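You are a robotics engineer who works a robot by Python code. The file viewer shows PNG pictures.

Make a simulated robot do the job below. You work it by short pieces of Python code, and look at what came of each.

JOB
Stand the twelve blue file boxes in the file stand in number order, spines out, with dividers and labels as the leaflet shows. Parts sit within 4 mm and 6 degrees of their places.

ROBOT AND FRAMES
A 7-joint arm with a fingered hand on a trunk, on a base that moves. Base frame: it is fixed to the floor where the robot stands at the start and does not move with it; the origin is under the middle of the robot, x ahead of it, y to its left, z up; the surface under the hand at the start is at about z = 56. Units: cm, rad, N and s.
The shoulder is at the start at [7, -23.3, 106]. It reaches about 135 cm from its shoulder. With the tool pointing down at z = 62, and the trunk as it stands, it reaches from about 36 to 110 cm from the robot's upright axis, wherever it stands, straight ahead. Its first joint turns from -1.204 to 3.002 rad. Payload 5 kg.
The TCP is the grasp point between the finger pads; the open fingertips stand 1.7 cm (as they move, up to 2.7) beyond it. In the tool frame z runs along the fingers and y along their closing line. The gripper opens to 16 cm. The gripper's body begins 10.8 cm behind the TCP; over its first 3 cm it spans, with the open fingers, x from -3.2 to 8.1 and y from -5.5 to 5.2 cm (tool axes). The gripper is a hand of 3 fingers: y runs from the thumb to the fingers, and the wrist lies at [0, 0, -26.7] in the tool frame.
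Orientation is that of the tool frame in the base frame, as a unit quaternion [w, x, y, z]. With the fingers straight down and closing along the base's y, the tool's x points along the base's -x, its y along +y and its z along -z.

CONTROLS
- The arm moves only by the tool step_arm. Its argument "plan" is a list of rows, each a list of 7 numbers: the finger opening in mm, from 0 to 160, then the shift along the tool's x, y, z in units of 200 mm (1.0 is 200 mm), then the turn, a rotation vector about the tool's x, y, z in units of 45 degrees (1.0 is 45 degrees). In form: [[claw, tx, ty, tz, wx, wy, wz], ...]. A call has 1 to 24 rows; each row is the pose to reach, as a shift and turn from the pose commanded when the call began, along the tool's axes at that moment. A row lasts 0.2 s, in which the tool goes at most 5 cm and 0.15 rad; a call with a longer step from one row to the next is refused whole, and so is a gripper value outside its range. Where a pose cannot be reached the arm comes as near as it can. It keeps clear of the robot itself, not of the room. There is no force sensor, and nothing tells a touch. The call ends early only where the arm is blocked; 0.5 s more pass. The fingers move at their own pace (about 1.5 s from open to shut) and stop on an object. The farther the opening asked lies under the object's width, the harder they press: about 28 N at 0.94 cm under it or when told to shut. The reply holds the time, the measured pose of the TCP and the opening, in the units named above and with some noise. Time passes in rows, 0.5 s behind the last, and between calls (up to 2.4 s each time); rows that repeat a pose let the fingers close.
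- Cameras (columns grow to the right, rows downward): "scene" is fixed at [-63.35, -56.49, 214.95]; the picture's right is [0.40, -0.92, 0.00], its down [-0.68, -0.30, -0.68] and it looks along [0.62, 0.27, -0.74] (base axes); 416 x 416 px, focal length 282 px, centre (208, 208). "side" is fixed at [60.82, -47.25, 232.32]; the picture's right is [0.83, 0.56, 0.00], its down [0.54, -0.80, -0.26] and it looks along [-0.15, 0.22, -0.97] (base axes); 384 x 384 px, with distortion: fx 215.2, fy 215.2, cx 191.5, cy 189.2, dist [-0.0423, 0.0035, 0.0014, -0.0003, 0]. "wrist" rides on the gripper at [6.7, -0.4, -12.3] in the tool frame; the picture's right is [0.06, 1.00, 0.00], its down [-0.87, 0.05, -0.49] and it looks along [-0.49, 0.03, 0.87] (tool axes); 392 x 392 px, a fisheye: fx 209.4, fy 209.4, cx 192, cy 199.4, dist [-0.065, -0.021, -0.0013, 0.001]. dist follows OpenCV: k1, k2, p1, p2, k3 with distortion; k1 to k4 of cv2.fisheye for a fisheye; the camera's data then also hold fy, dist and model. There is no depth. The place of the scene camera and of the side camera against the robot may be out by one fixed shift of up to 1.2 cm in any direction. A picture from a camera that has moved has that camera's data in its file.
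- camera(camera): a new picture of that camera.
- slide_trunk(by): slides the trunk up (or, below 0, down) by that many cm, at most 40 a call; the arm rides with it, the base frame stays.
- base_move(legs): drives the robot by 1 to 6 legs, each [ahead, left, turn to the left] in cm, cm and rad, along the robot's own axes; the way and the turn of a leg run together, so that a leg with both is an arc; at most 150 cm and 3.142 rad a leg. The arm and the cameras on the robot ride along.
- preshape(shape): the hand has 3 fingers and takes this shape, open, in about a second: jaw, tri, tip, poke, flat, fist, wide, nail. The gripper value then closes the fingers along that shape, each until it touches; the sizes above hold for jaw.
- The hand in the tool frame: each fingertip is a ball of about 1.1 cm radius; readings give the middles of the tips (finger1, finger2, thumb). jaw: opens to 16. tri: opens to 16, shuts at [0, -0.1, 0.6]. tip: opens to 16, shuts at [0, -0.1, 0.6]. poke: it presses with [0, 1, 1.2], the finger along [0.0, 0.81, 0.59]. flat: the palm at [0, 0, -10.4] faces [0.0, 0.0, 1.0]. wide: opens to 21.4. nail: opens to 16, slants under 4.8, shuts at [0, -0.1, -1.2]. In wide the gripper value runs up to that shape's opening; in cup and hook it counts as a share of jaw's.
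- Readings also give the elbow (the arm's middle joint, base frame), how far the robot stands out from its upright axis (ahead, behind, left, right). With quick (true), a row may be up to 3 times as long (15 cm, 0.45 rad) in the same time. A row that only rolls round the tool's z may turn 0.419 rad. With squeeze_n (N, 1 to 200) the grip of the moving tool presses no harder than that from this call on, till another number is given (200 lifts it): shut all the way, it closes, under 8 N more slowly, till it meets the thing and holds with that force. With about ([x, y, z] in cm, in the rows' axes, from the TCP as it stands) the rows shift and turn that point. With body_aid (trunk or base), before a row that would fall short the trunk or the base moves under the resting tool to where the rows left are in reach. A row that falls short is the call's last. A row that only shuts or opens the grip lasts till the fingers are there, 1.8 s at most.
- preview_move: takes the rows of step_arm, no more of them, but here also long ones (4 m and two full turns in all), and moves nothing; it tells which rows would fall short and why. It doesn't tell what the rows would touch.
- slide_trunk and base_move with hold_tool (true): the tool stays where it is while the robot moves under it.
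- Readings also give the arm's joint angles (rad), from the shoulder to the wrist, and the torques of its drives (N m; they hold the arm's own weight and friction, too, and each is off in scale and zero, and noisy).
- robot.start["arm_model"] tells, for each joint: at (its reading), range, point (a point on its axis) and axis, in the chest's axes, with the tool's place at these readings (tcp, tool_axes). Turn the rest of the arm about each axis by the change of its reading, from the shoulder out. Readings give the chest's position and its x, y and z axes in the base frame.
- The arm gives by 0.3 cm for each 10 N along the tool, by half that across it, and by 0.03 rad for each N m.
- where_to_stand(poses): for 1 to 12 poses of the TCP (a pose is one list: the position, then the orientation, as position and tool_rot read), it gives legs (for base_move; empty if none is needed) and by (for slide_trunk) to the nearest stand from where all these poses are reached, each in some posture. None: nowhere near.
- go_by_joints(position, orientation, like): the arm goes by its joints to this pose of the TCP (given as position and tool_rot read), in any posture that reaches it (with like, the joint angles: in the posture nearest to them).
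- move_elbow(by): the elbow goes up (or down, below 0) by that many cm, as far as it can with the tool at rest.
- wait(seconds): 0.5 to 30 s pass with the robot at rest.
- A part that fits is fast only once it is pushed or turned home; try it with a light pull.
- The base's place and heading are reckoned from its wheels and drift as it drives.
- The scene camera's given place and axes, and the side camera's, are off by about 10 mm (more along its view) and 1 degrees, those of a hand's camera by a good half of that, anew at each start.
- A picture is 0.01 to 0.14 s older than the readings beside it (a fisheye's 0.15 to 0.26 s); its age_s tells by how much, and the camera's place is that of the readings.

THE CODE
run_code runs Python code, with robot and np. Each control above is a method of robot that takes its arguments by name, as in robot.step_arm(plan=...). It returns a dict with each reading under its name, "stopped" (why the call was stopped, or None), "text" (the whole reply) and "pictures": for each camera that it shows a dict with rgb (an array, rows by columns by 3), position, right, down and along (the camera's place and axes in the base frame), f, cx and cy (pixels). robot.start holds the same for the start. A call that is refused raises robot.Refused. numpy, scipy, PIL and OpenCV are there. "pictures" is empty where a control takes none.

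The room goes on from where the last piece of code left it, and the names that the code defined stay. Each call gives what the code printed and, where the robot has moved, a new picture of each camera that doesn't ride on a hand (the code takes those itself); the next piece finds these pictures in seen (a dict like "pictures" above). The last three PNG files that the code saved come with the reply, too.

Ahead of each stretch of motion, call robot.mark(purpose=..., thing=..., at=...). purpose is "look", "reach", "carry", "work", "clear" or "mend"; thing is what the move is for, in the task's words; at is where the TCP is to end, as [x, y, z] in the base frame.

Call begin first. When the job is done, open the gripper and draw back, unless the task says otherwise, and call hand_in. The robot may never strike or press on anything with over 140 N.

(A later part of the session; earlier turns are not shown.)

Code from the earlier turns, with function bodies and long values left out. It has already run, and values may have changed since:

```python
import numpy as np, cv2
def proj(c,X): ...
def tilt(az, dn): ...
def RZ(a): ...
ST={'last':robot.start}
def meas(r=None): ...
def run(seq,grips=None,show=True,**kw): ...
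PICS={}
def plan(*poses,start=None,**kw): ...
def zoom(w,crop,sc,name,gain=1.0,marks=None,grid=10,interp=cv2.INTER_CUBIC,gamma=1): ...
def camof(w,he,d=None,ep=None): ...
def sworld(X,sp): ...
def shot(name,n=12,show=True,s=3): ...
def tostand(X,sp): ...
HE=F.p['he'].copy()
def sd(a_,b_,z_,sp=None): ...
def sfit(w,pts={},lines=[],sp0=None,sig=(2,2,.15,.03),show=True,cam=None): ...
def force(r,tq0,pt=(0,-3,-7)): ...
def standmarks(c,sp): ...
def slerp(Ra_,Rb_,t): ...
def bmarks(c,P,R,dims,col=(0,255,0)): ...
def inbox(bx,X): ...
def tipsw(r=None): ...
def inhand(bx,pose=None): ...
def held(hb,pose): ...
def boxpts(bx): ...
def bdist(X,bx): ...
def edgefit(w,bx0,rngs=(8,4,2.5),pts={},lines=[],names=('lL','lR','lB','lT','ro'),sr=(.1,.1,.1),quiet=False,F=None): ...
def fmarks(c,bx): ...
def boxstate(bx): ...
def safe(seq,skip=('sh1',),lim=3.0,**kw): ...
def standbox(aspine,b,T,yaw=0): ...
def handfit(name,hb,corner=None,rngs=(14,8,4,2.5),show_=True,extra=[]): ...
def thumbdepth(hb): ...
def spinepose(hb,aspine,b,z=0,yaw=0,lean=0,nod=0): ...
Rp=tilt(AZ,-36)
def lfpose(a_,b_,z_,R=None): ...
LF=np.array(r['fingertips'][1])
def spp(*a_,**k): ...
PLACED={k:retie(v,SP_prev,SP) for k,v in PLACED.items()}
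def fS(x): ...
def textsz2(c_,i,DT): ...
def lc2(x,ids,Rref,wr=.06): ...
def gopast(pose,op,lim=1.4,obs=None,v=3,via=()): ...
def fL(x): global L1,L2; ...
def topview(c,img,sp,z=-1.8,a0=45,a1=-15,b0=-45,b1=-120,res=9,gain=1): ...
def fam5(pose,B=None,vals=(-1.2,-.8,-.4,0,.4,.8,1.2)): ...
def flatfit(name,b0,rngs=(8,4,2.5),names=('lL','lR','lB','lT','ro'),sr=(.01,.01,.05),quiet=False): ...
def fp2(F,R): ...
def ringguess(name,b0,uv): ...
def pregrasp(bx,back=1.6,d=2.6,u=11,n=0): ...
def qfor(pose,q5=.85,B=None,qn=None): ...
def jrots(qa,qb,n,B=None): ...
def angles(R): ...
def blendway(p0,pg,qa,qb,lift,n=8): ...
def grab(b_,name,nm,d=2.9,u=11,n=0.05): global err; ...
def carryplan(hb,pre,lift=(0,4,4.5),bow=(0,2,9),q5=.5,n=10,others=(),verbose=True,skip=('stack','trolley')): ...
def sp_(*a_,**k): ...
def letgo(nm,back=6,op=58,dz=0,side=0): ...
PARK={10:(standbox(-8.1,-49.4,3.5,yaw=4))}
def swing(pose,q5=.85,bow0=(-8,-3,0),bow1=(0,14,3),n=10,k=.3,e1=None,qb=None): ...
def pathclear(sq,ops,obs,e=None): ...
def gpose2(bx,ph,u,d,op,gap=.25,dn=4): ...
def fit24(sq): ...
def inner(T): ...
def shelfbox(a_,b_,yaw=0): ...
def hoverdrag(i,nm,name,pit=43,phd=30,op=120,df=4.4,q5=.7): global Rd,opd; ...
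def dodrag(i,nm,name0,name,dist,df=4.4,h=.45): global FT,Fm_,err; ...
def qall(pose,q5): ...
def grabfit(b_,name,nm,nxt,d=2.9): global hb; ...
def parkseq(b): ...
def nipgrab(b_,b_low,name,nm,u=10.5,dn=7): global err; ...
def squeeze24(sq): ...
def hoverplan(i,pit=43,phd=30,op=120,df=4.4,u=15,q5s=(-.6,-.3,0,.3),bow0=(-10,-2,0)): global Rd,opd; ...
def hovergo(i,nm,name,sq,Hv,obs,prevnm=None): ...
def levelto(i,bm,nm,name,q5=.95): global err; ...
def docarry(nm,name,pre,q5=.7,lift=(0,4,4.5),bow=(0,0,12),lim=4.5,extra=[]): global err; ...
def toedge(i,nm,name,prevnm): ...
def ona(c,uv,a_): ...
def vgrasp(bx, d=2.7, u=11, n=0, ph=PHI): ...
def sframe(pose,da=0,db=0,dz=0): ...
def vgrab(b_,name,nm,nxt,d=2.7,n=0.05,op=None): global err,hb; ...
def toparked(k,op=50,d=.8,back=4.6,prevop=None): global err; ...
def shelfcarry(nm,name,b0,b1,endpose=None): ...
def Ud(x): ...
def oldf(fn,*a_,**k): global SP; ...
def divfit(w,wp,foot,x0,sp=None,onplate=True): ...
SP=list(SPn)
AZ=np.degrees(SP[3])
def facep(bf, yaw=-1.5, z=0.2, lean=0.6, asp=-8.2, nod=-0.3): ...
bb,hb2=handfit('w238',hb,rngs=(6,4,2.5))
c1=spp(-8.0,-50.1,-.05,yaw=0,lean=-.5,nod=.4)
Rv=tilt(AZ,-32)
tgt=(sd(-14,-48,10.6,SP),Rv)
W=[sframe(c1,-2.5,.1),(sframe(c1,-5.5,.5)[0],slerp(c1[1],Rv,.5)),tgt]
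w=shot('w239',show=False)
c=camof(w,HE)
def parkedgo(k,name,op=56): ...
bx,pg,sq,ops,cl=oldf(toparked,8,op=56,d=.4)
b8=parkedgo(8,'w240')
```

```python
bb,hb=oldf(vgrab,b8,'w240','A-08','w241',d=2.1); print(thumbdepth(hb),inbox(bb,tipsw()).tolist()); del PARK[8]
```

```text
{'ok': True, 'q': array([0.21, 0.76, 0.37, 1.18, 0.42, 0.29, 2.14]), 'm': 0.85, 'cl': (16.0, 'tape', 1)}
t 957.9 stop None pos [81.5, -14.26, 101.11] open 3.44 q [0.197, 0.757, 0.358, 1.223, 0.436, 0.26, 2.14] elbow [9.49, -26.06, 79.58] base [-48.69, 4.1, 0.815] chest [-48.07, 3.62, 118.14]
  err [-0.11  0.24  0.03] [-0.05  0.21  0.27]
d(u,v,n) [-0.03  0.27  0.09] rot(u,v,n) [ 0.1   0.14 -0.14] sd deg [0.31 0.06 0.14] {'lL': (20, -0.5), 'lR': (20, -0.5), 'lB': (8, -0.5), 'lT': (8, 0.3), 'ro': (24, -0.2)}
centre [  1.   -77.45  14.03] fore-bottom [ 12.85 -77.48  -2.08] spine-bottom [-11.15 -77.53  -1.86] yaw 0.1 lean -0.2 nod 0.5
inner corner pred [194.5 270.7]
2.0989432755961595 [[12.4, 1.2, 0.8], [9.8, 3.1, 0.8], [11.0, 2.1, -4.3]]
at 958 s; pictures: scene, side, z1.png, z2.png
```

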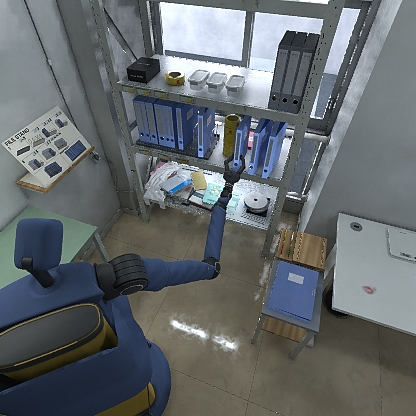

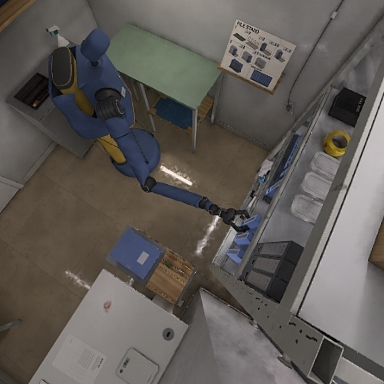

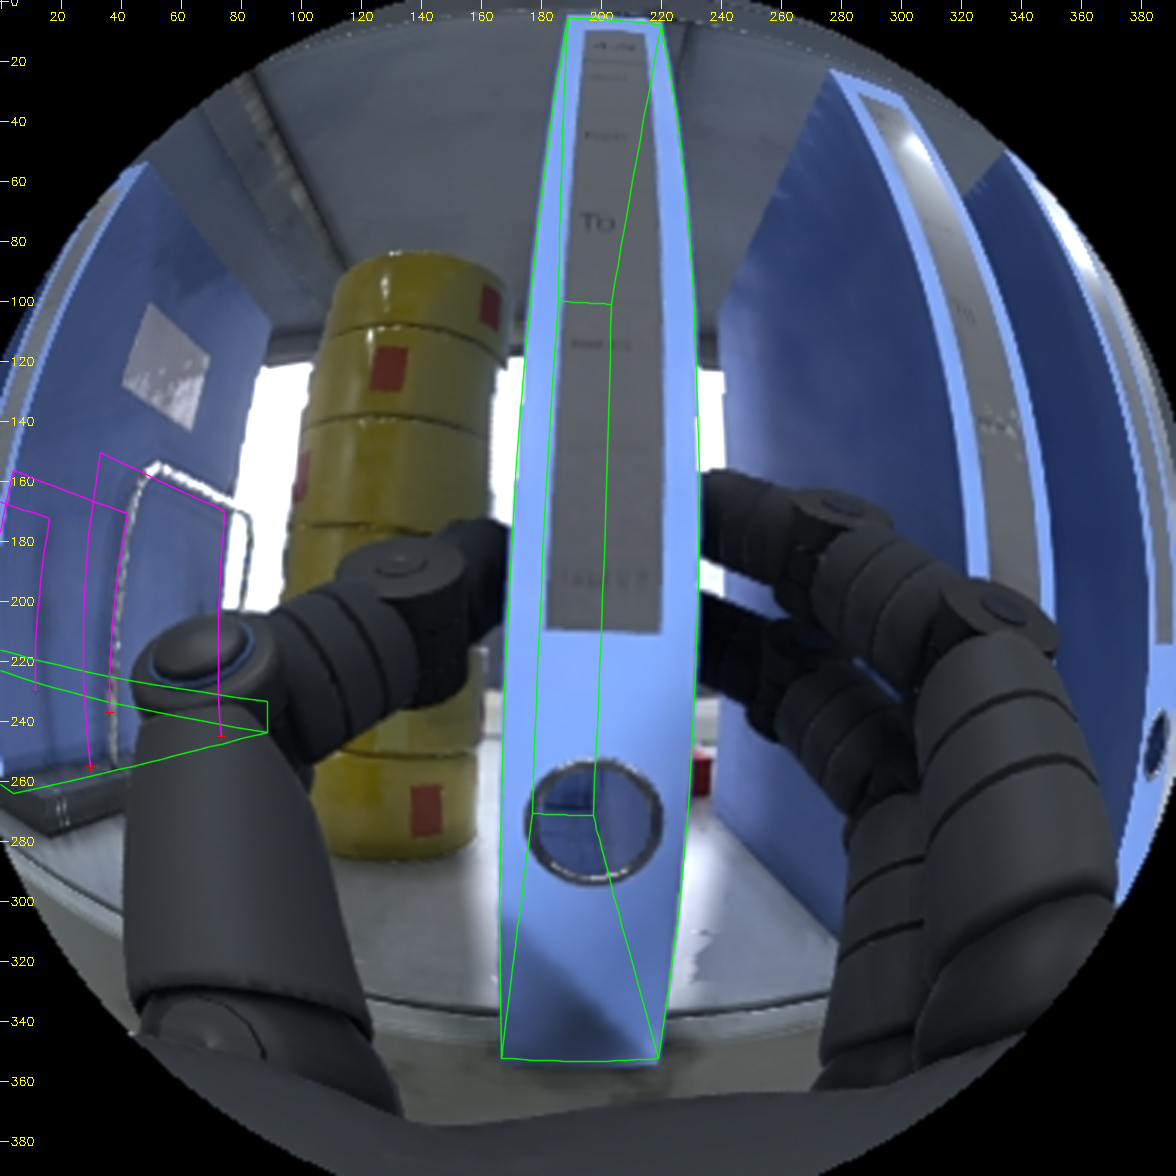

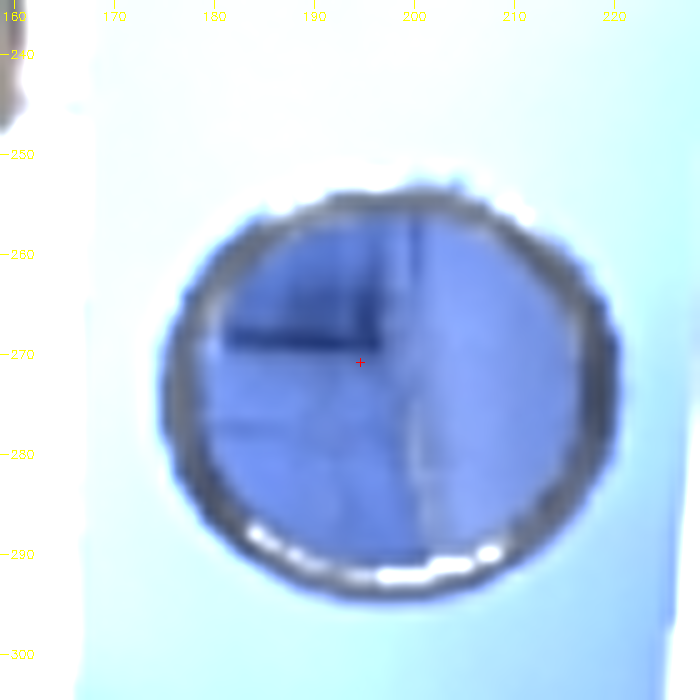

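```python
bb,hb=oldf(handfit,'w241',hb,corner=(196.6,269.8),rngs=(4,2.5),show_=False); err=PICS['w241']['tp'][0]-ST['cmd'][0]
W=[oldf(sp_,11.5,-77.8,-.3,nod=-2),oldf(sp_,4,-77.8,1.4,nod=-4),oldf(sp_,-4,-77.4,2.4,nod=-4.5)]; sq=plan(*W,v=3.6); safe(sq)
robot.mark(purpose='carry',thing='file box A-08',at=[float(x) for x in spinepose(hb,-7.6,-35.9,0)[0]])
r=run(sq,12); bb,hb2=oldf(handfit,'w242',hb); print(thumbdepth(hb2),inbox(bb,tipsw()).tolist())
```

```text
d(u,v,n) [-0.01 -0.03 -0.  ] rot(u,v,n) [-0.83  0.01  0.16] sd deg [0.13 0.06 0.14] {'lL': (20, -0.5), 'lR': (20, -0.5), 'lB': (8, -0.6), 'lT': (8, 0.1), 'ro': (24, -0.1)}
centre [  1.01 -77.62  14.05] fore-bottom [ 12.91 -77.83  -2.02] spine-bottom [-11.09 -77.53  -1.87] yaw -0.7 lean -0.2 nod 0.4
{'ok': True, 'q': array([-0.14,  0.64,  0.54,  1.65,  0.49,  0.19,  2.1 ]), 'm': 0.84, 'cl': (19.5, 'tape', 0)}
t 959.7 stop None pos [63.89, -15.56, 103.52] open 3.37 q [-0.162, 0.665, 0.508, 1.684, 0.541, 0.152, 2.112] elbow [-3.36, -34.62, 75.32] base [-48.69, 4.1, 0.815] chest [-48.09, 3.48, 118.15]
  err [-0.01  0.12 -0.07] [ 0.15  0.55 -0.05]
d(u,v,n) [ 0.13  0.08 -0.  ] rot(u,v,n) [ 0.09  0.37 -3.83] sd deg [0.31 0.06 0.14] {'lL': (20, -0.4), 'lR': (20, -0.4), 'lB': (8, -0.5), 'lT': (8, 0.2), 'ro': (24, -0.3)}
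centre [-16.78 -77.5   16.53] fore-bottom [ -4.76 -77.55   0.55] spine-bottom [-28.76 -77.57   0.51] yaw 0.1 lean -0.2 nod -0.1
inner corner pred [196.5 279.3]
2.061849152740603 [[12.4, 1.3, 0.7], [9.9, 3.2, 0.7], [11.1, 2.1, -4.4]]
at 960 s; pictures: scene, side, z1.png, z2.png
```

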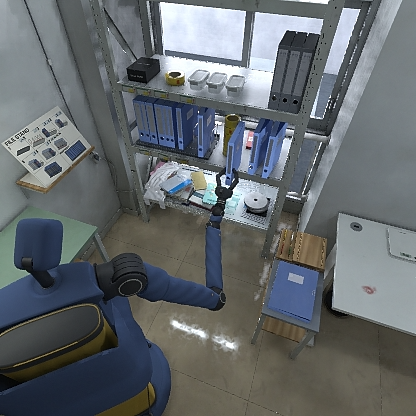

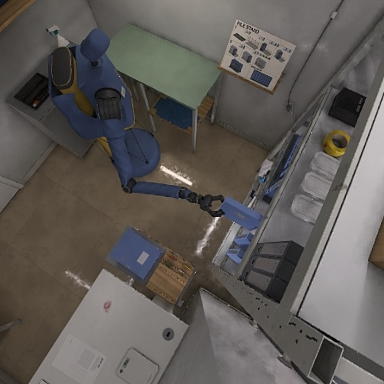

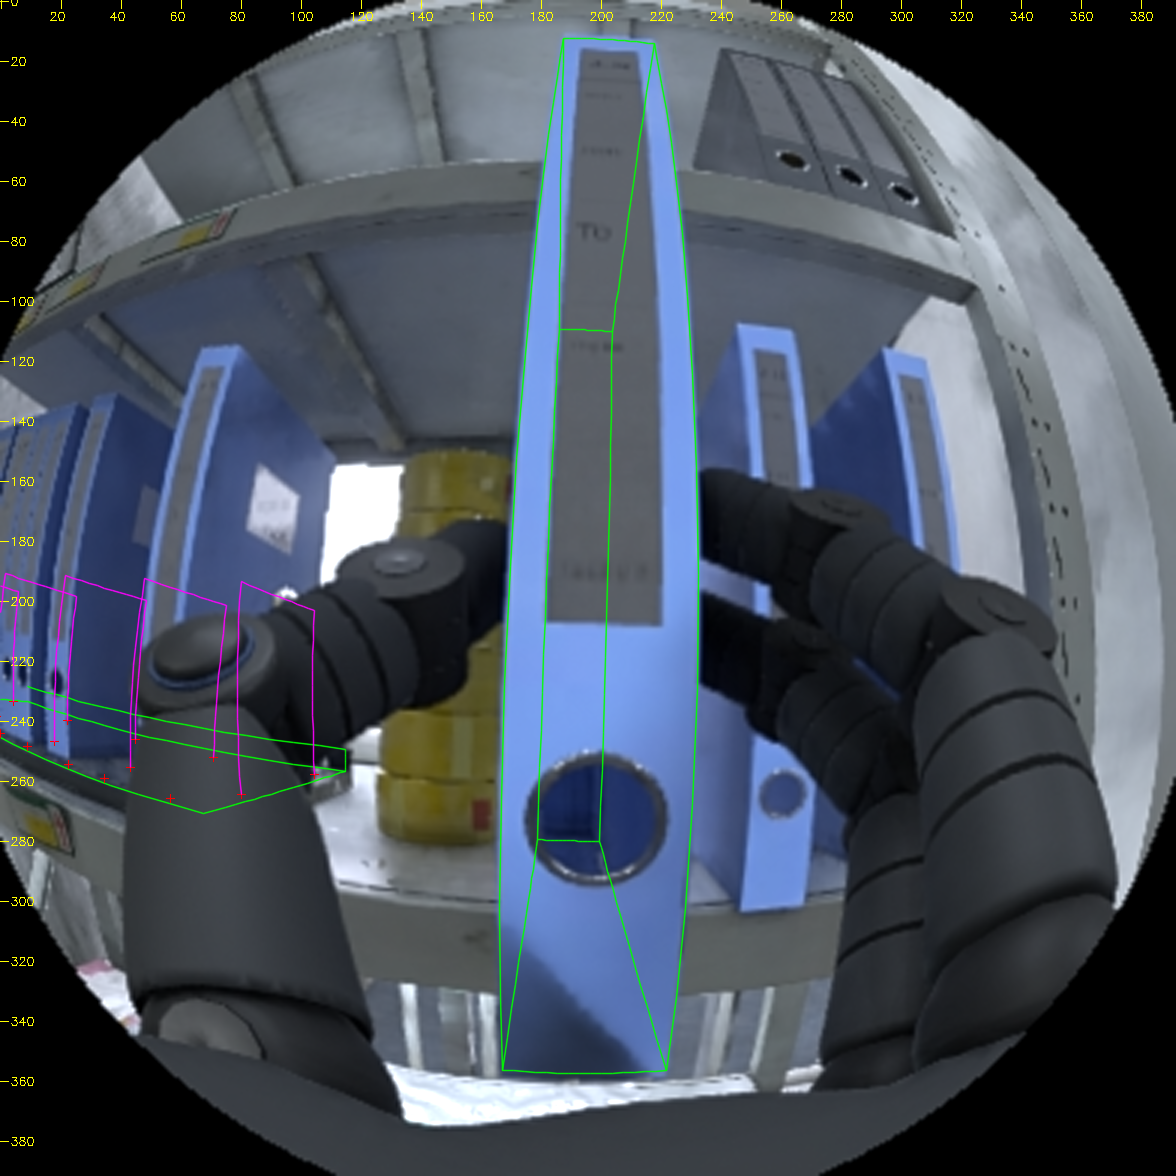

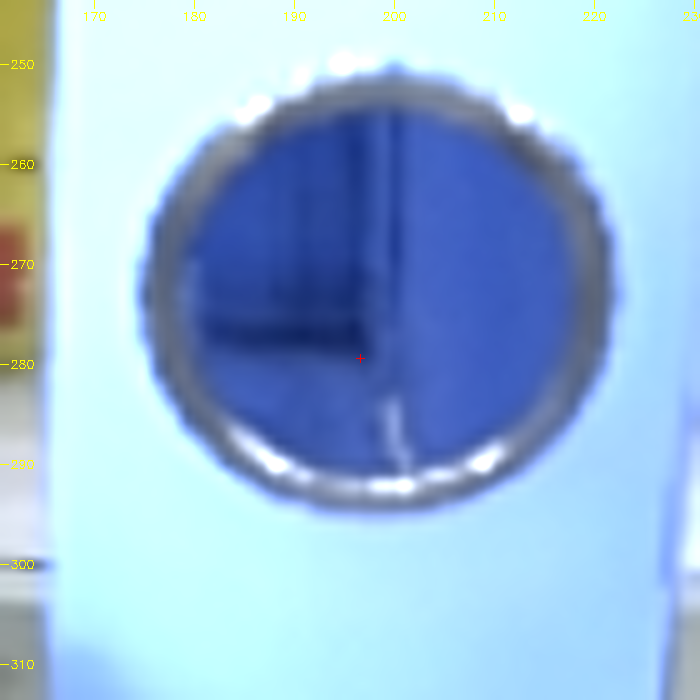

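```python
bb,hb=oldf(handfit,'w242',hb2,corner=(197.3,278.8),rngs=(4,2.5),show_=False); err=PICS['w242']['tp'][0]-ST['cmd'][0]
W=[oldf(sp_,-10.5,-72,1.3,nod=-.3),sp_(-13.3,-58,1.8,nod=-.3),sp_(-13.3,-45,1.8,nod=-.3),sp_(-11,-39.3,1.7,nod=-.3),sp_(-7,-38.5,1.5,nod=-.3)]; sq=plan(*W,v=3.8); safe(sq); oth=list(PARK.values())+list(PLACED.values())
print(len(sq),[round(float(min(bdist(boxpts(held(hb,(p_+err,R_))),b_) for b_ in oth)),1) for p_,R_ in sq])
r=run(sq,12); bb,hb2=handfit('w243',hb,extra=[PLACED[7],PARK[10]]); print(thumbdepth(hb2))
```

```text
d(u,v,n) [-0.   -0.02  0.  ] rot(u,v,n) [-0.29  0.01  0.11] sd deg [0.13 0.06 0.11] {'lL': (20, -0.3), 'lR': (20, -0.4), 'lB': (8, -0.6), 'lT': (8, 0.1), 'ro': (24, -0.2)}
centre [-16.77 -77.56  16.55] fore-bottom [ -4.72 -77.67   0.59] spine-bottom [-28.72 -77.58   0.51] yaw -0.2 lean -0.2 nod -0.2
{'ok': True, 'q': array([0.29, 0.43, 0.04, 1.64, 0.66, 0.13, 1.69]), 'm': 0.65, 'cl': (26.6, 'trolley', 0)}
14 [7.6, 9.8, 12.9, 14.4, 11.0, 8.0, 6.0, 5.4, 5.3, 5.2, 6.4, 6.9, 4.4, 3.3]
t 962.9 stop None pos [59.84, 22.16, 104.31] open 3.34 q [0.288, 0.419, 0.037, 1.665, 0.656, 0.124, 1.674] elbow [1.74, -9.6, 70.16] base [-48.7, 4.1, 0.817] chest [-48.19, 3.92, 118.11]
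  err [-0.31  0.14  0.05] [ 0.19 -0.    0.03]
d(u,v,n) [0.05 0.09 0.01] rot(u,v,n) [ 0.06  0.36 -1.64] sd deg [0.29 0.05 0.12] {'lL': (20, -0.1), 'lR': (20, -0.1), 'lB': (8, -0.1), 'lT': (8, 0.1), 'ro': (24, -0.1)}
centre [-19.2  -38.46  17.35] fore-bottom [ -7.55 -38.49   1.09] spine-bottom [-31.55 -38.56   1.61] yaw 0.2 lean -0.2 nod 1.2
inner corner pred [197.5 282.9]
2.087859548317031
at 963 s; pictures: scene, side, z1.png, z2.png
```

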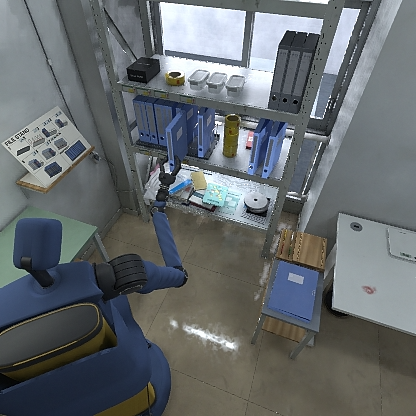

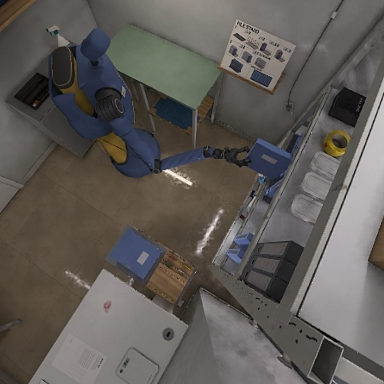

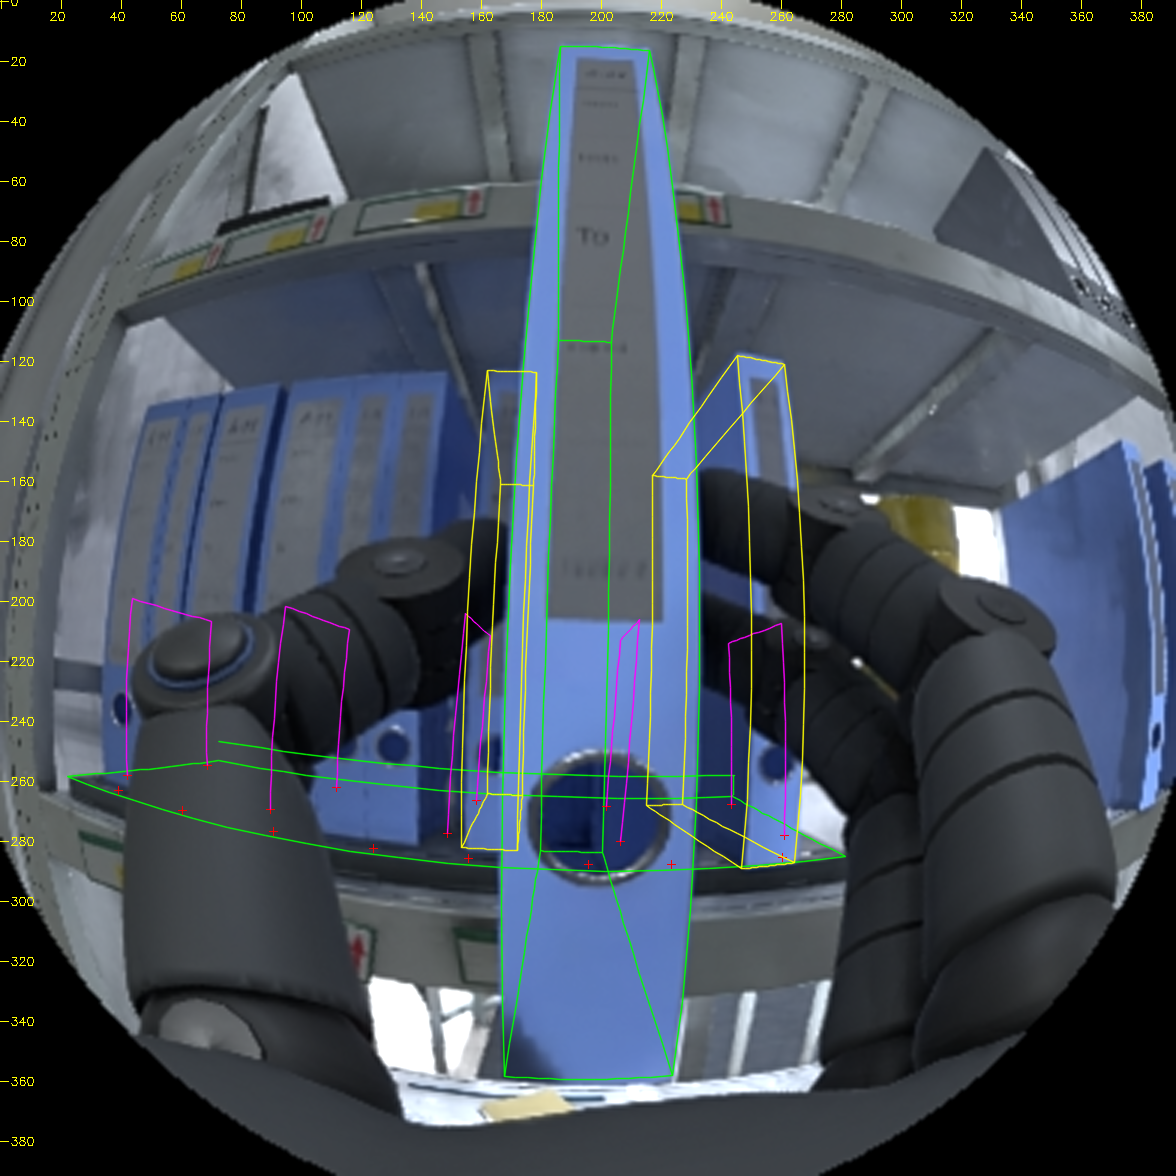

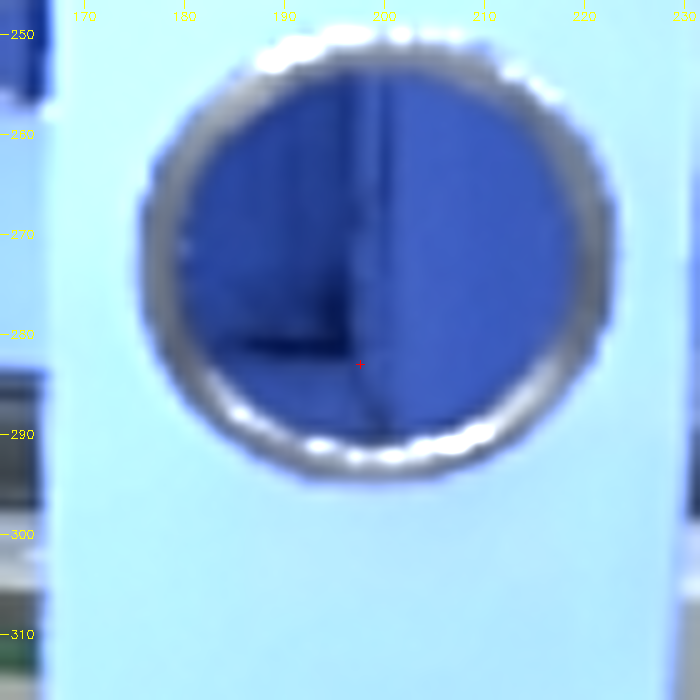

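```python
bb,hb=handfit('w243',hb2,corner=(196.6,282.4),rngs=(4,2.5),show_=False); err=PICS['w243']['tp'][0]-ST['cmd'][0]; err[0]*=.4; td=thumbdepth(hb); asp=-5.58-td
W=[sp_(5,-38.4,.8,nod=-.1),sp_(12,-37.7,.6,yaw=.8,nod=0),spp(asp-.4,-37.3,.4,yaw=1.3,nod=.2),spp(asp,-36.6,.35,yaw=1.5,nod=.2),spp(asp,-36.1,.3,yaw=1.5,nod=.3),spp(asp,-35.7,.25,yaw=1.5,nod=.3)]
sq=plan(*W[:3],v=3.2)+W[3:]; ft=np.array(ST['last']['fingertips']); print(len(sq),tostand(W[-1][0]+err+ft@W[-1][1].T,SP).round(2).tolist())
safe(sq); pathclear(sq,33,[PLACED[7],PARK[10]],err)
r=run(sq,12); bb,hb2=handfit('w244',hb,extra=[standbox(-4.2,-32.25,3.5)]); print(tostand(tipsw(),SP).round(2))
```

```text
d(u,v,n) [-0.   -0.01  0.  ] rot(u,v,n) [0.39 0.01 0.08] sd deg [0.13 0.05 0.1 ] {'lL': (20, -0.1), 'lR': (20, -0.1), 'lB': (8, -0.2), 'lT': (8, 0.0), 'ro': (24, 0.0)}
centre [-19.2  -38.38  17.36] fore-bottom [ -7.53 -38.33   1.12] spine-bottom [-31.52 -38.56   1.61] yaw 0.5 lean -0.3 nod 1.2
12 [[-6.25, -38.12, 12.51], [-4.31, -38.08, 10.04], [-5.59, -33.02, 11.24]]
{'ok': True, 'q': array([0.76, 0.43, 0.06, 0.84, 0.49, 0.51, 1.83]), 'm': 0.8, 'cl': (25.6, 'tape', 8)}
hand clear [18.4, 15.6, 12.9, 10.4, 8.1, 6.1, 4.0, 1.9, 0.8, 0.4, 0.3, 0.3]
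t 965.7 stop None pos [83.06, 27.32, 102.96] open 3.34 q [0.752, 0.421, 0.04, 0.876, 0.513, 0.483, 1.82] elbow [15.7, 4.43, 83.68] base [-48.7, 4.09, 0.815] chest [-48.15, 3.93, 118.12]
  err [-0.24  0.09  0.04] [-0.42 -0.24 -0.41]
d(u,v,n) [-0.02  0.02 -0.21] rot(u,v,n) [-0.02  0.34 -0.22] sd deg [0.29 0.05 0.12] {'lL': (20, -0.0), 'lR': (20, -0.1), 'lB': (8, -0.2), 'lT': (8, 0.0), 'ro': (24, -0.3)}
centre [  4.28 -35.18  16.07] fore-bottom [ 16.17 -35.18  -0.02] spine-bottom [ -7.83 -35.62   0.16] yaw 1.0 lean -0.8 nod 0.4
inner corner pred [195.7 283.3]
[[ -6.44 -38.04  12.42]
 [ -4.43 -38.28  10.25]
 [ -5.72 -33.02  11.25]]
at 966 s; pictures: scene, side, z1.png, z2.png
```

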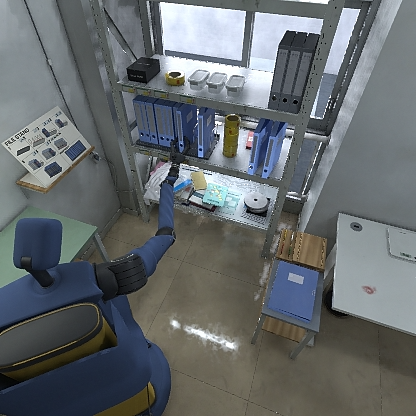

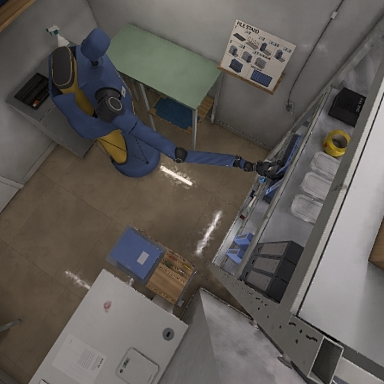

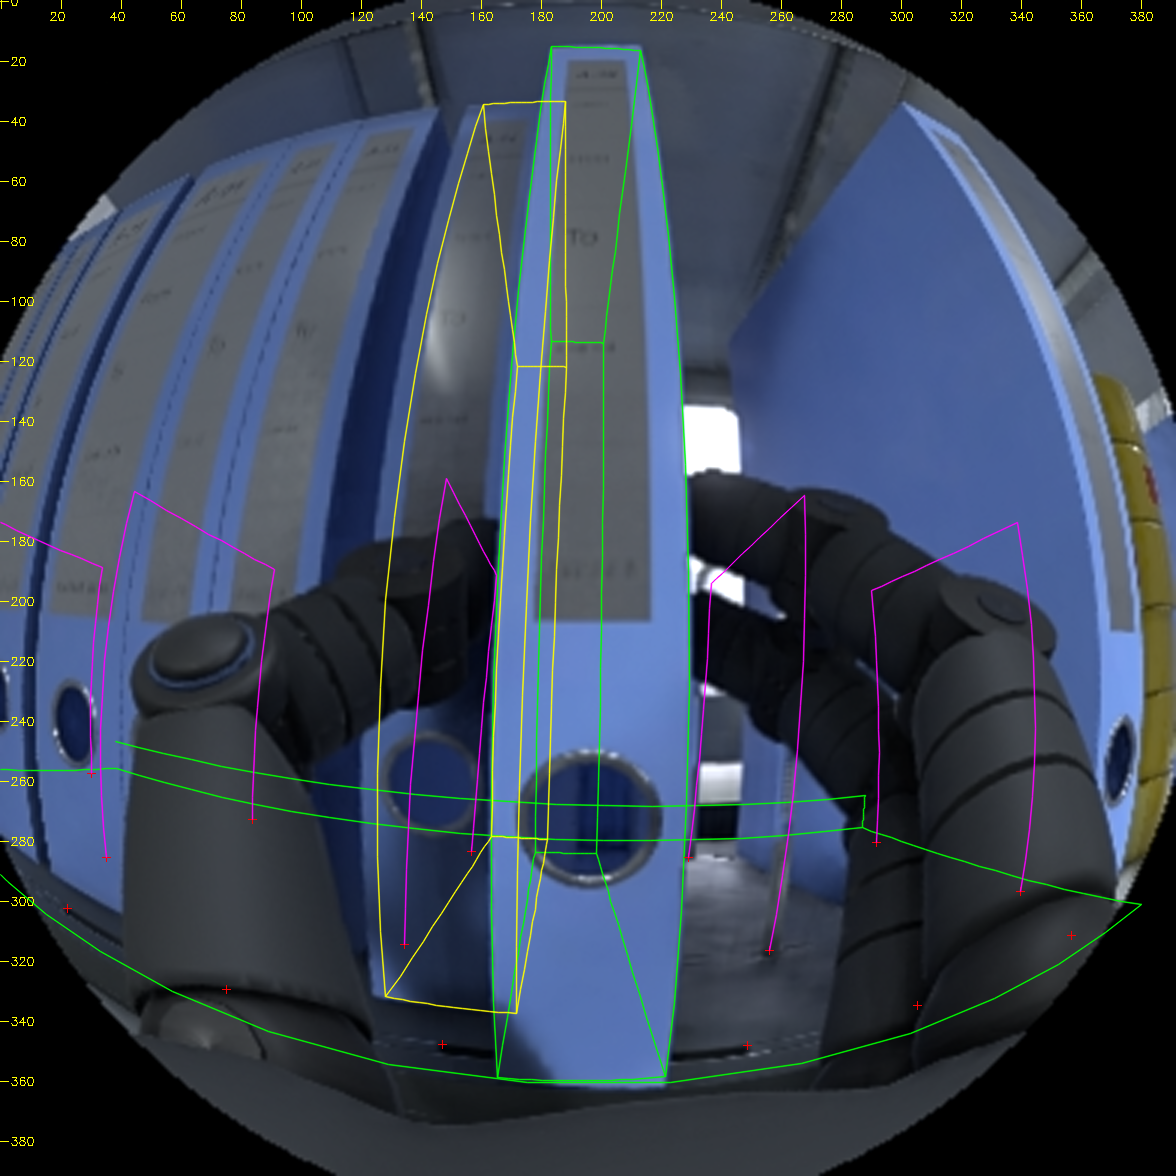

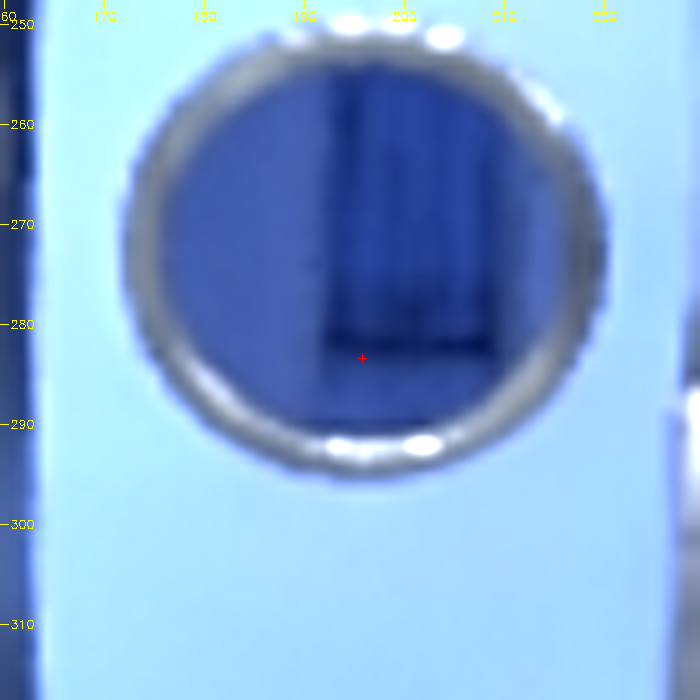

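```python
hb3=inhand(bb,PICS['w244']['tp']); bb,hb2=handfit('w244',hb2,corner=(209.3,283.2),rngs=(4,2.5),show_=False); err=PICS['w244']['tp'][0]-ST['cmd'][0]
c0=ST['cmd']; W=[sframe(c0,.1,-.2,-.15),sframe(c0,.18,-.36,-.32)]
r=run(W,12); print(tostand(tipsw(),SP).round(2)); bb,hb2=handfit('w245',hb2,extra=[standbox(-4.2,-32.25,3.5)])
```

```text
d(u,v,n) [-0.   -0.01 -0.01] rot(u,v,n) [-5.54 -0.02  0.06] sd deg [0.13 0.04 0.09] {'lL': (20, -0.0), 'lR': (20, -0.1), 'lB': (8, -0.3), 'lT': (8, -0.1), 'ro': (24, -0.1)}
centre [  4.25 -36.33  16.1 ] fore-bottom [ 16.12 -37.48   0.04] spine-bottom [ -7.81 -35.6    0.16] yaw -4.5 lean -0.8 nod 0.3
t 966.2 stop None pos [83.1, 27.17, 102.85] open 3.38 q [0.754, 0.422, 0.044, 0.867, 0.506, 0.497, 1.827] elbow [15.75, 4.31, 83.5] base [-48.7, 4.1, 0.817] chest [-48.23, 3.91, 118.13]
  err [-0.41  0.28  0.25] [-0.21 -0.37 -0.26]
[[ -6.41 -38.2   12.3 ]
 [ -4.4  -38.43  10.13]
 [ -5.69 -33.11  11.17]]
d(u,v,n) [ 0.    0.01 -0.02] rot(u,v,n) [-0.01  0.19 -0.09] sd deg [0.28 0.04 0.11] {'lL': (20, -0.1), 'lR': (20, -0.1), 'lB': (8, -0.2), 'lT': (8, -0.0), 'ro': (24, -0.2)}
centre [  4.22 -36.39  16.09] fore-bottom [ 16.14 -37.5    0.06] spine-bottom [ -7.8  -35.73   0.12] yaw -4.2 lean -0.8 nod 0.2
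inner corner pred [209.4 283.6]
at 966 s; pictures: scene, side, z1.png, z2.png
```

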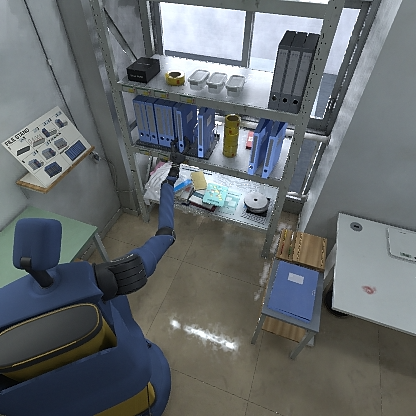

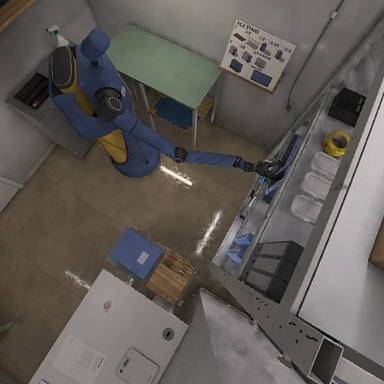

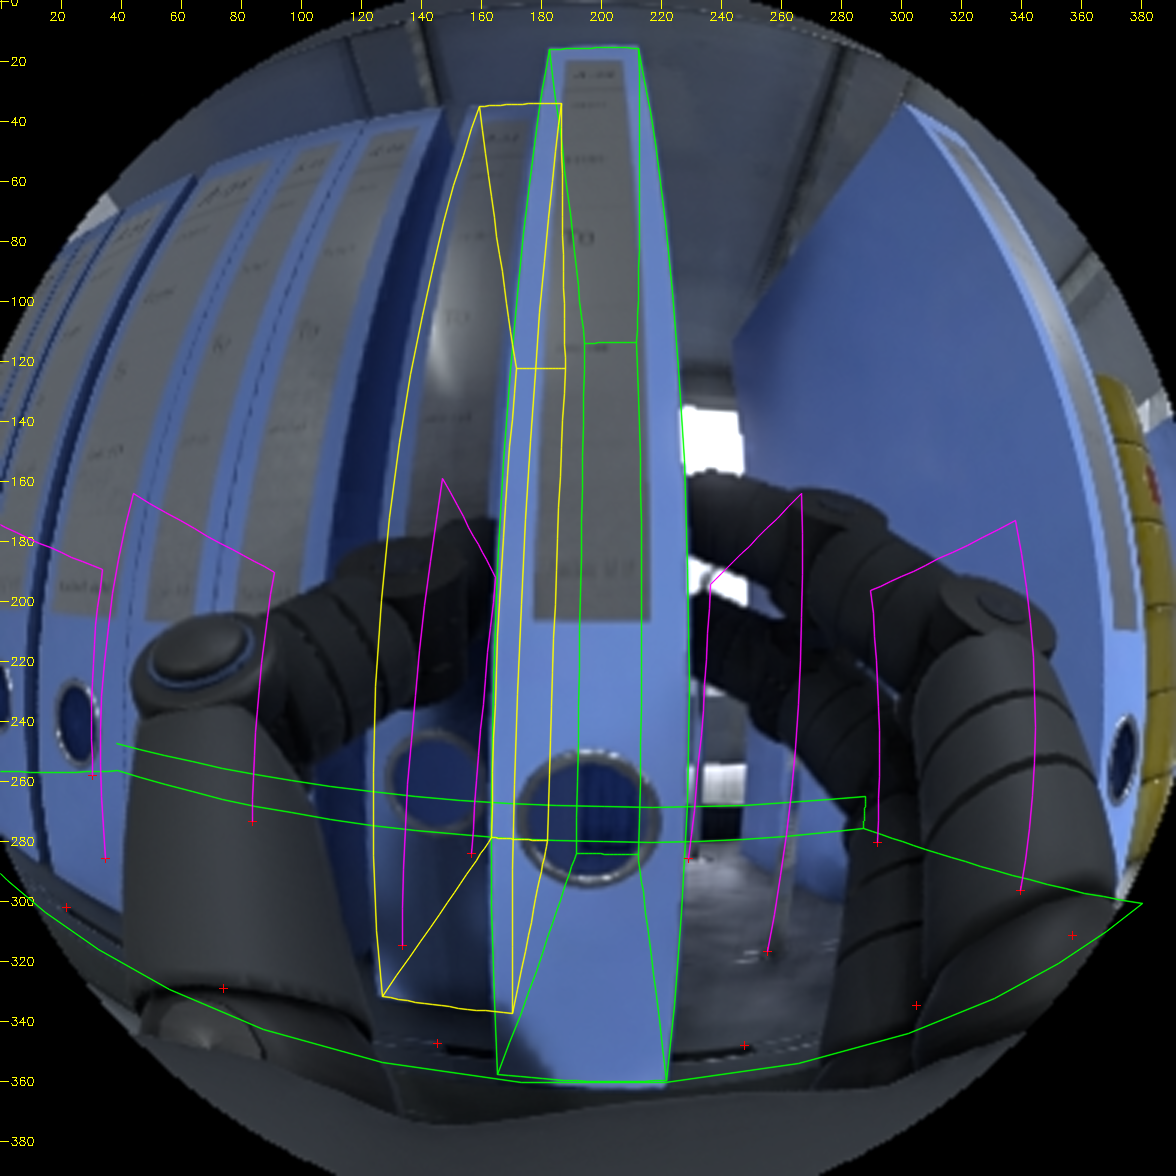

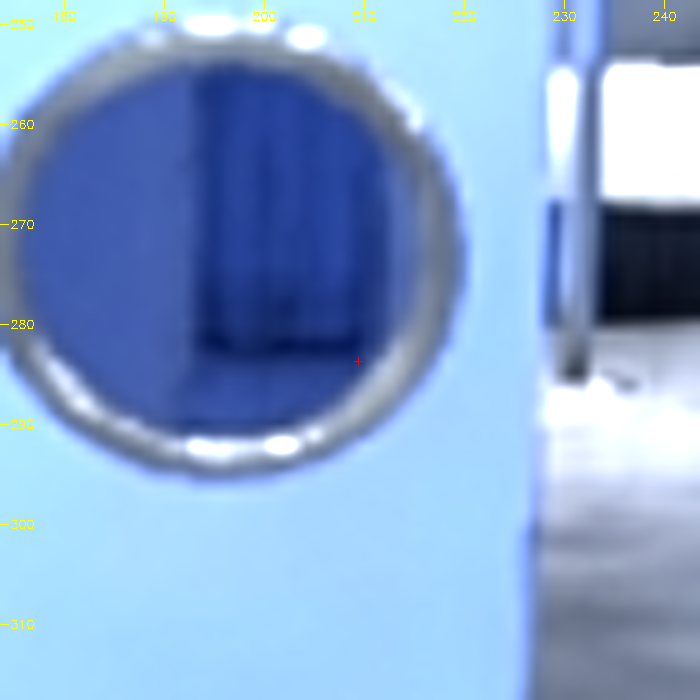

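```python
w=shot('w246',show=False); c=camof(w,HE)
zoom(w,(110,270,290,370),6.5,'z1.png',gain=2.4,grid=10,marks=standmarks(c,SP)[-1:])
```

```text
at 966 s; pictures: z1.png
```

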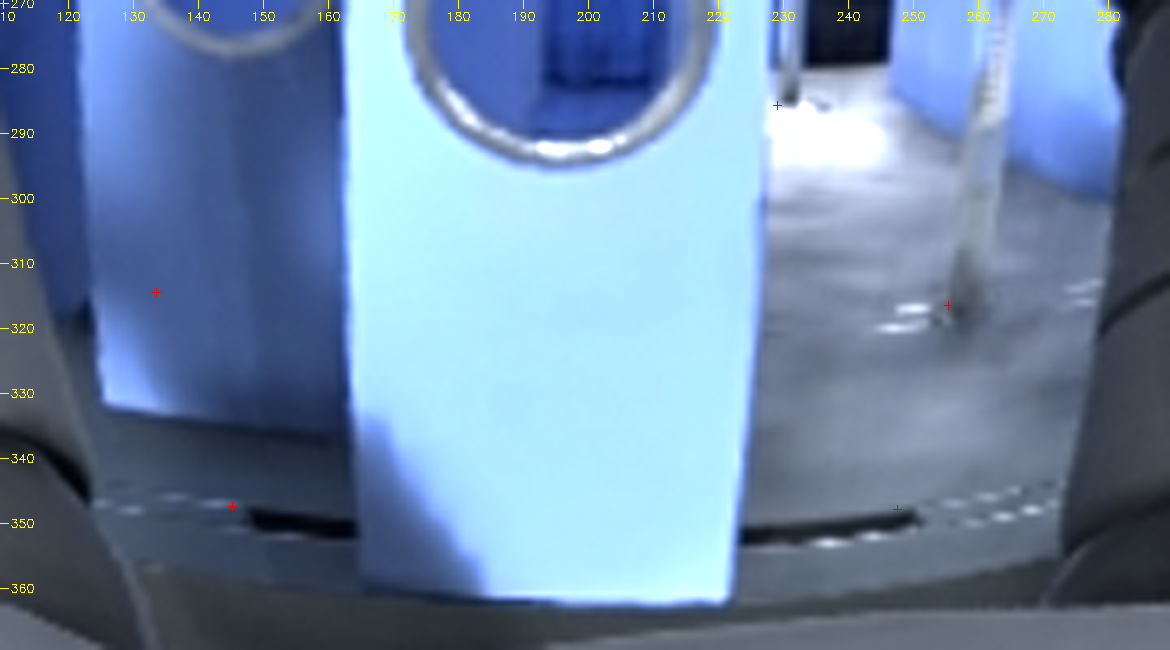

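```python
SPa=sfit(w,pts={'sL2':(147.7,349.3),'sR2':(250.6,349.2),'hF3':(257,318.5),'hB3':(230.7,285.8)},sp0=SP,sig=(1,1,.15,.01))
print(tostand(sworld([[0,-36,0]],SPa),SP).round(2)); SPb=list(SP); SP=list(SPa)
bb,hb=handfit('w246',hb2,corner=(209.8,283.0),rngs=(4,2.5),show_=False)
b7=edgefit(w,standbox(-4.2,-32.0,3.5),rngs=(6,4,2.5),names=('lL','lR','lT','ro'),sr=(.01,.02,.004)); boxstate(b7); print(tostand(tipsw(),SP).round(2))
```

```text
sp [85.384, 63.16, 91.838, 0.099] dx [-0.085, -0.212, -0.1, -0.002] sd [0.077, 0.027, 0.037, 0.003] res [-0.   0.5 -0.7  0.3  1.1 -2.3 -0.4  1.6]
[[ -0.12 -36.19  -0.1 ]]
d(u,v,n) [-0.   -0.01 -0.  ] rot(u,v,n) [-0.17 -0.    0.09] sd deg [0.13 0.04 0.11] {'lL': (20, -0.0), 'lR': (20, -0.0), 'lB': (8, -0.3), 'lT': (8, -0.1), 'ro': (24, -0.2)}
centre [  4.34 -36.23  16.21] fore-bottom [ 16.28 -37.35   0.2 ] spine-bottom [ -7.65 -35.55   0.22] yaw -4.3 lean -0.8 nod 0.1
d(u,v,n) [ 0.32  0.23 -0.06] rot(u,v,n) [ 0.22  0.94 -1.13] sd deg [0.61 0.08 0.24] {'lL': (18, 0.1), 'lR': (20, 0.1), 'lT': (8, -0.1), 'ro': (24, 0.1)}
centre [  7.68 -31.79  16.08] fore-bottom [ 19.36 -32.01  -0.15] spine-bottom [ -4.63 -32.1    0.32] yaw 0.2 lean -0.9 nod 1.1
[[ -6.29 -38.01  12.4 ]
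 [ -4.27 -38.24  10.23]
 [ -5.57 -32.92  11.27]]
at 966 s; pictures: none, as the robot has not moved
```

```python
err=PICS['w246']['tp'][0]-ST['cmd'][0]; print(err); err=err*[.5,.3,.6]
W=[spp(-7.7,-35.8,.15,yaw=-4,lean=-.3,nod=.1),spp(-7.7,-35.97,.1,yaw=-3.7,lean=.1,nod=.1)]; print([tostand(p_,SP)[0].round(2) for p_,R_ in [ST['cmd']]+W])
r=run(W,12); print(tostand(tipsw(),SP).round(2)); bb,hb2=handfit('w247',hb,show_=False); w=PICS['w247']; c=camof(w,HE)
b7=edgefit(w,standbox(-4.2,-32.0,3.5),rngs=(6,4,2.5),names=('lL','lR','lT','ro'),sr=(.01,.02,.004)); boxstate(b7)
zoom(w,(110,240,290,370),6,'z1.png',gain=2.2,grid=10,marks=standmarks(c,SP)[-1:]+[(proj(c,bb[0]+bb[1]@np.array(inner(3.5))),(0,255,0))])
```

```text
[-0.4   0.3   0.22]
[array([ -5.43, -35.91,  10.77]), array([ -5.66, -36.02,  10.79]), array([ -5.66, -36.25,  10.74])]
t 967.1 stop None pos [83.25, 26.7, 102.9] open 3.36 q [0.754, 0.419, 0.056, 0.864, 0.504, 0.511, 1.84] elbow [15.69, 4.34, 83.14] base [-48.69, 4.1, 0.815] chest [-48.16, 3.86, 118.33]
  err [-0.07  0.17  0.32] [ 0.12 -0.46 -0.26]
[[ -6.18 -38.52  12.41]
 [ -4.15 -38.57  10.23]
 [ -5.49 -33.41  11.37]]
d(u,v,n) [ 0.05  0.01 -0.03] rot(u,v,n) [-0.02 -0.02 -0.63] sd deg [0.29 0.05 0.11] {'lL': (20, -0.1), 'lR': (20, -0.0), 'lB': (8, -0.2), 'lT': (8, -0.0), 'ro': (24, -0.2)}
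centre [  4.46 -36.69  16.19] fore-bottom [ 16.36 -37.47   0.13] spine-bottom [ -7.58 -35.82   0.25] yaw -3.9 lean 0.2 nod 0.3
d(u,v,n) [0.47 0.16 0.29] rot(u,v,n) [ 0.25 -0.04 -1.62] sd deg [0.62 0.09 0.24] {'lL': (18, 0.2), 'lR': (18, 0.2), 'lT': (8, -0.1), 'ro': (24, 0.1)}
centre [  7.81 -32.24  16.13] fore-bottom [ 19.35 -32.18  -0.2 ] spine-bottom [ -4.64 -32.28   0.48] yaw 0.3 lean 0.0 nod 1.6
at 967 s; pictures: scene, side, z1.png
```

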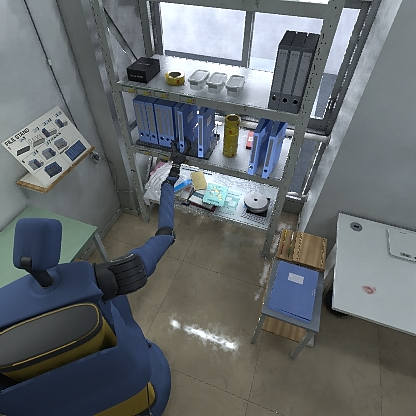

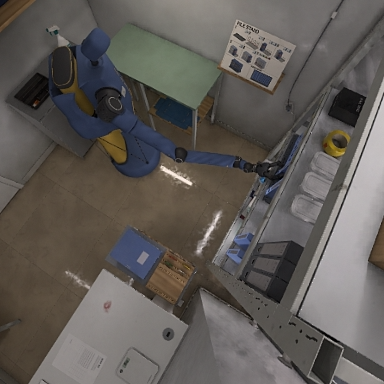

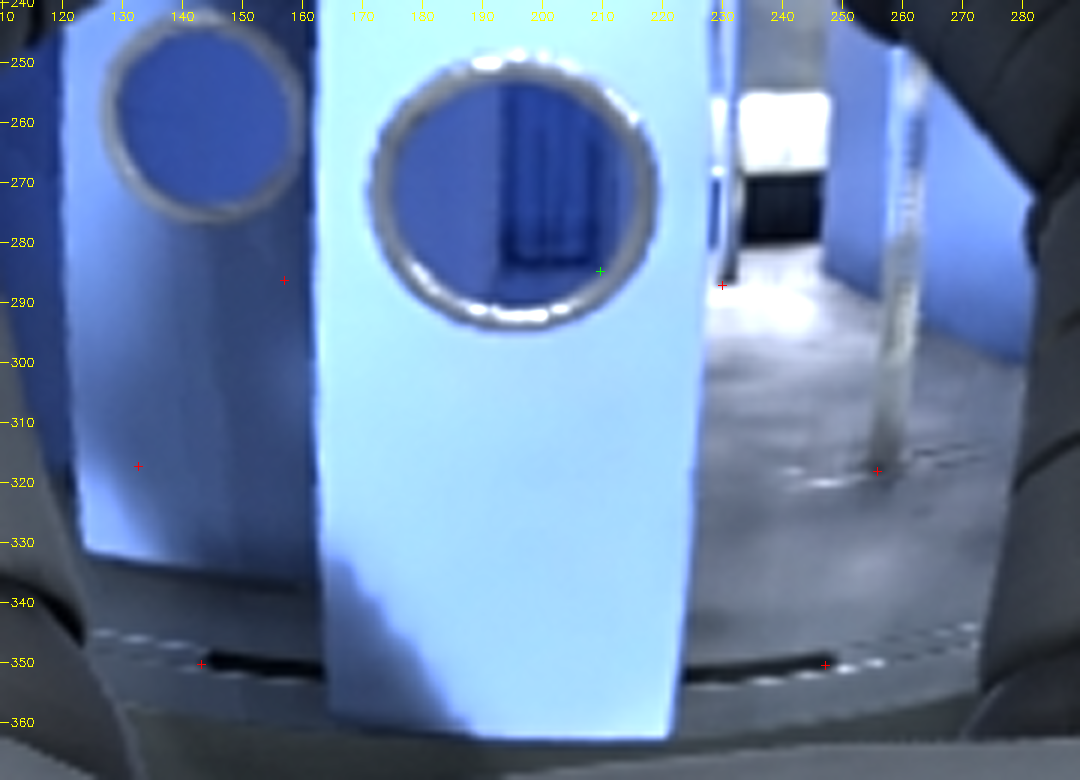

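```python
def release2(aspine,b0,op,nm,dz=0,h=10.3,name=None):
    global Rp,LF,err
    c0=(ST['cmd'][0]+[0,0,dz],ST['cmd'][1]); pitch=np.degrees(np.arcsin(c0[1][2,2])); Rp=tilt(AZ,-min(pitch,40)); LF=np.array([-1.5,1.55,0.6])
    back=lfpose(aspine-1.9,b0,h); A=RZ(SP[3]); dl=A.T@(back[0]-c0[0])
    s1=[(c0[0]+A@(dl*[fa,fb,fz]),slerp(c0[1],Rp,fr)) for fa,fb,fz,fr in ((.22,0,.15,.2),(.6,.1,.5,.55),(.92,.55,.85,.9),(1,1,1,1))]; safe(s1)
    r=run([c0],[op],show=False)
    robot.mark(purpose='work',thing='file box %s (push it home)'%nm,at=[float(x) for x in lfpose(-5.2,b0,h)[0]])
    r=run(s1+[back],[op,op,op,op,8],show=False); err=meas()[0]-ST['cmd'][0]; LF=np.array(r['fingertips'][1]); print('before push',tostand(tipsw(),SP).round(2).tolist())
    if name:
        w=shot(name,show=False); c=camof(w,HE); zoom(w,(100,20,320,360),3.4,'z1.png',gain=1.6,grid=20,marks=standmarks(c,SP)[-1:]); return w
def push2(af,b1,h=10.3,v=1.2):
    p2=lfpose(af,b1,h); p2=(p2[0]-err*[0.5,1,1],p2[1]); sq=plan(p2,v=v); safe(sq); tq0=np.array(ST['last']['joint torques'])
    r=run(sq); print('after push',tostand(tipsw(),SP).round(2).tolist(),force(r,tq0,LF)[0]); return r
AZ=np.degrees(SP[3]); PLACED[7]=standbox(-4.25,-32.25,3.5)
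w=release2(-7.6,-36.7,48,'A-08',dz=0,name='w248')
```

```text
{'ok': True, 'q': array([0.65, 0.4 , 0.07, 1.04, 0.54, 0.42, 1.76]), 'm': 0.8, 'cl': (26.9, 'tape', 0)}
before push [[-11.61, -36.4, 12.6], [-9.64, -36.41, 10.34], [-10.76, -33.56, 11.3]]
at 971 s; pictures: scene, side, z1.png
```

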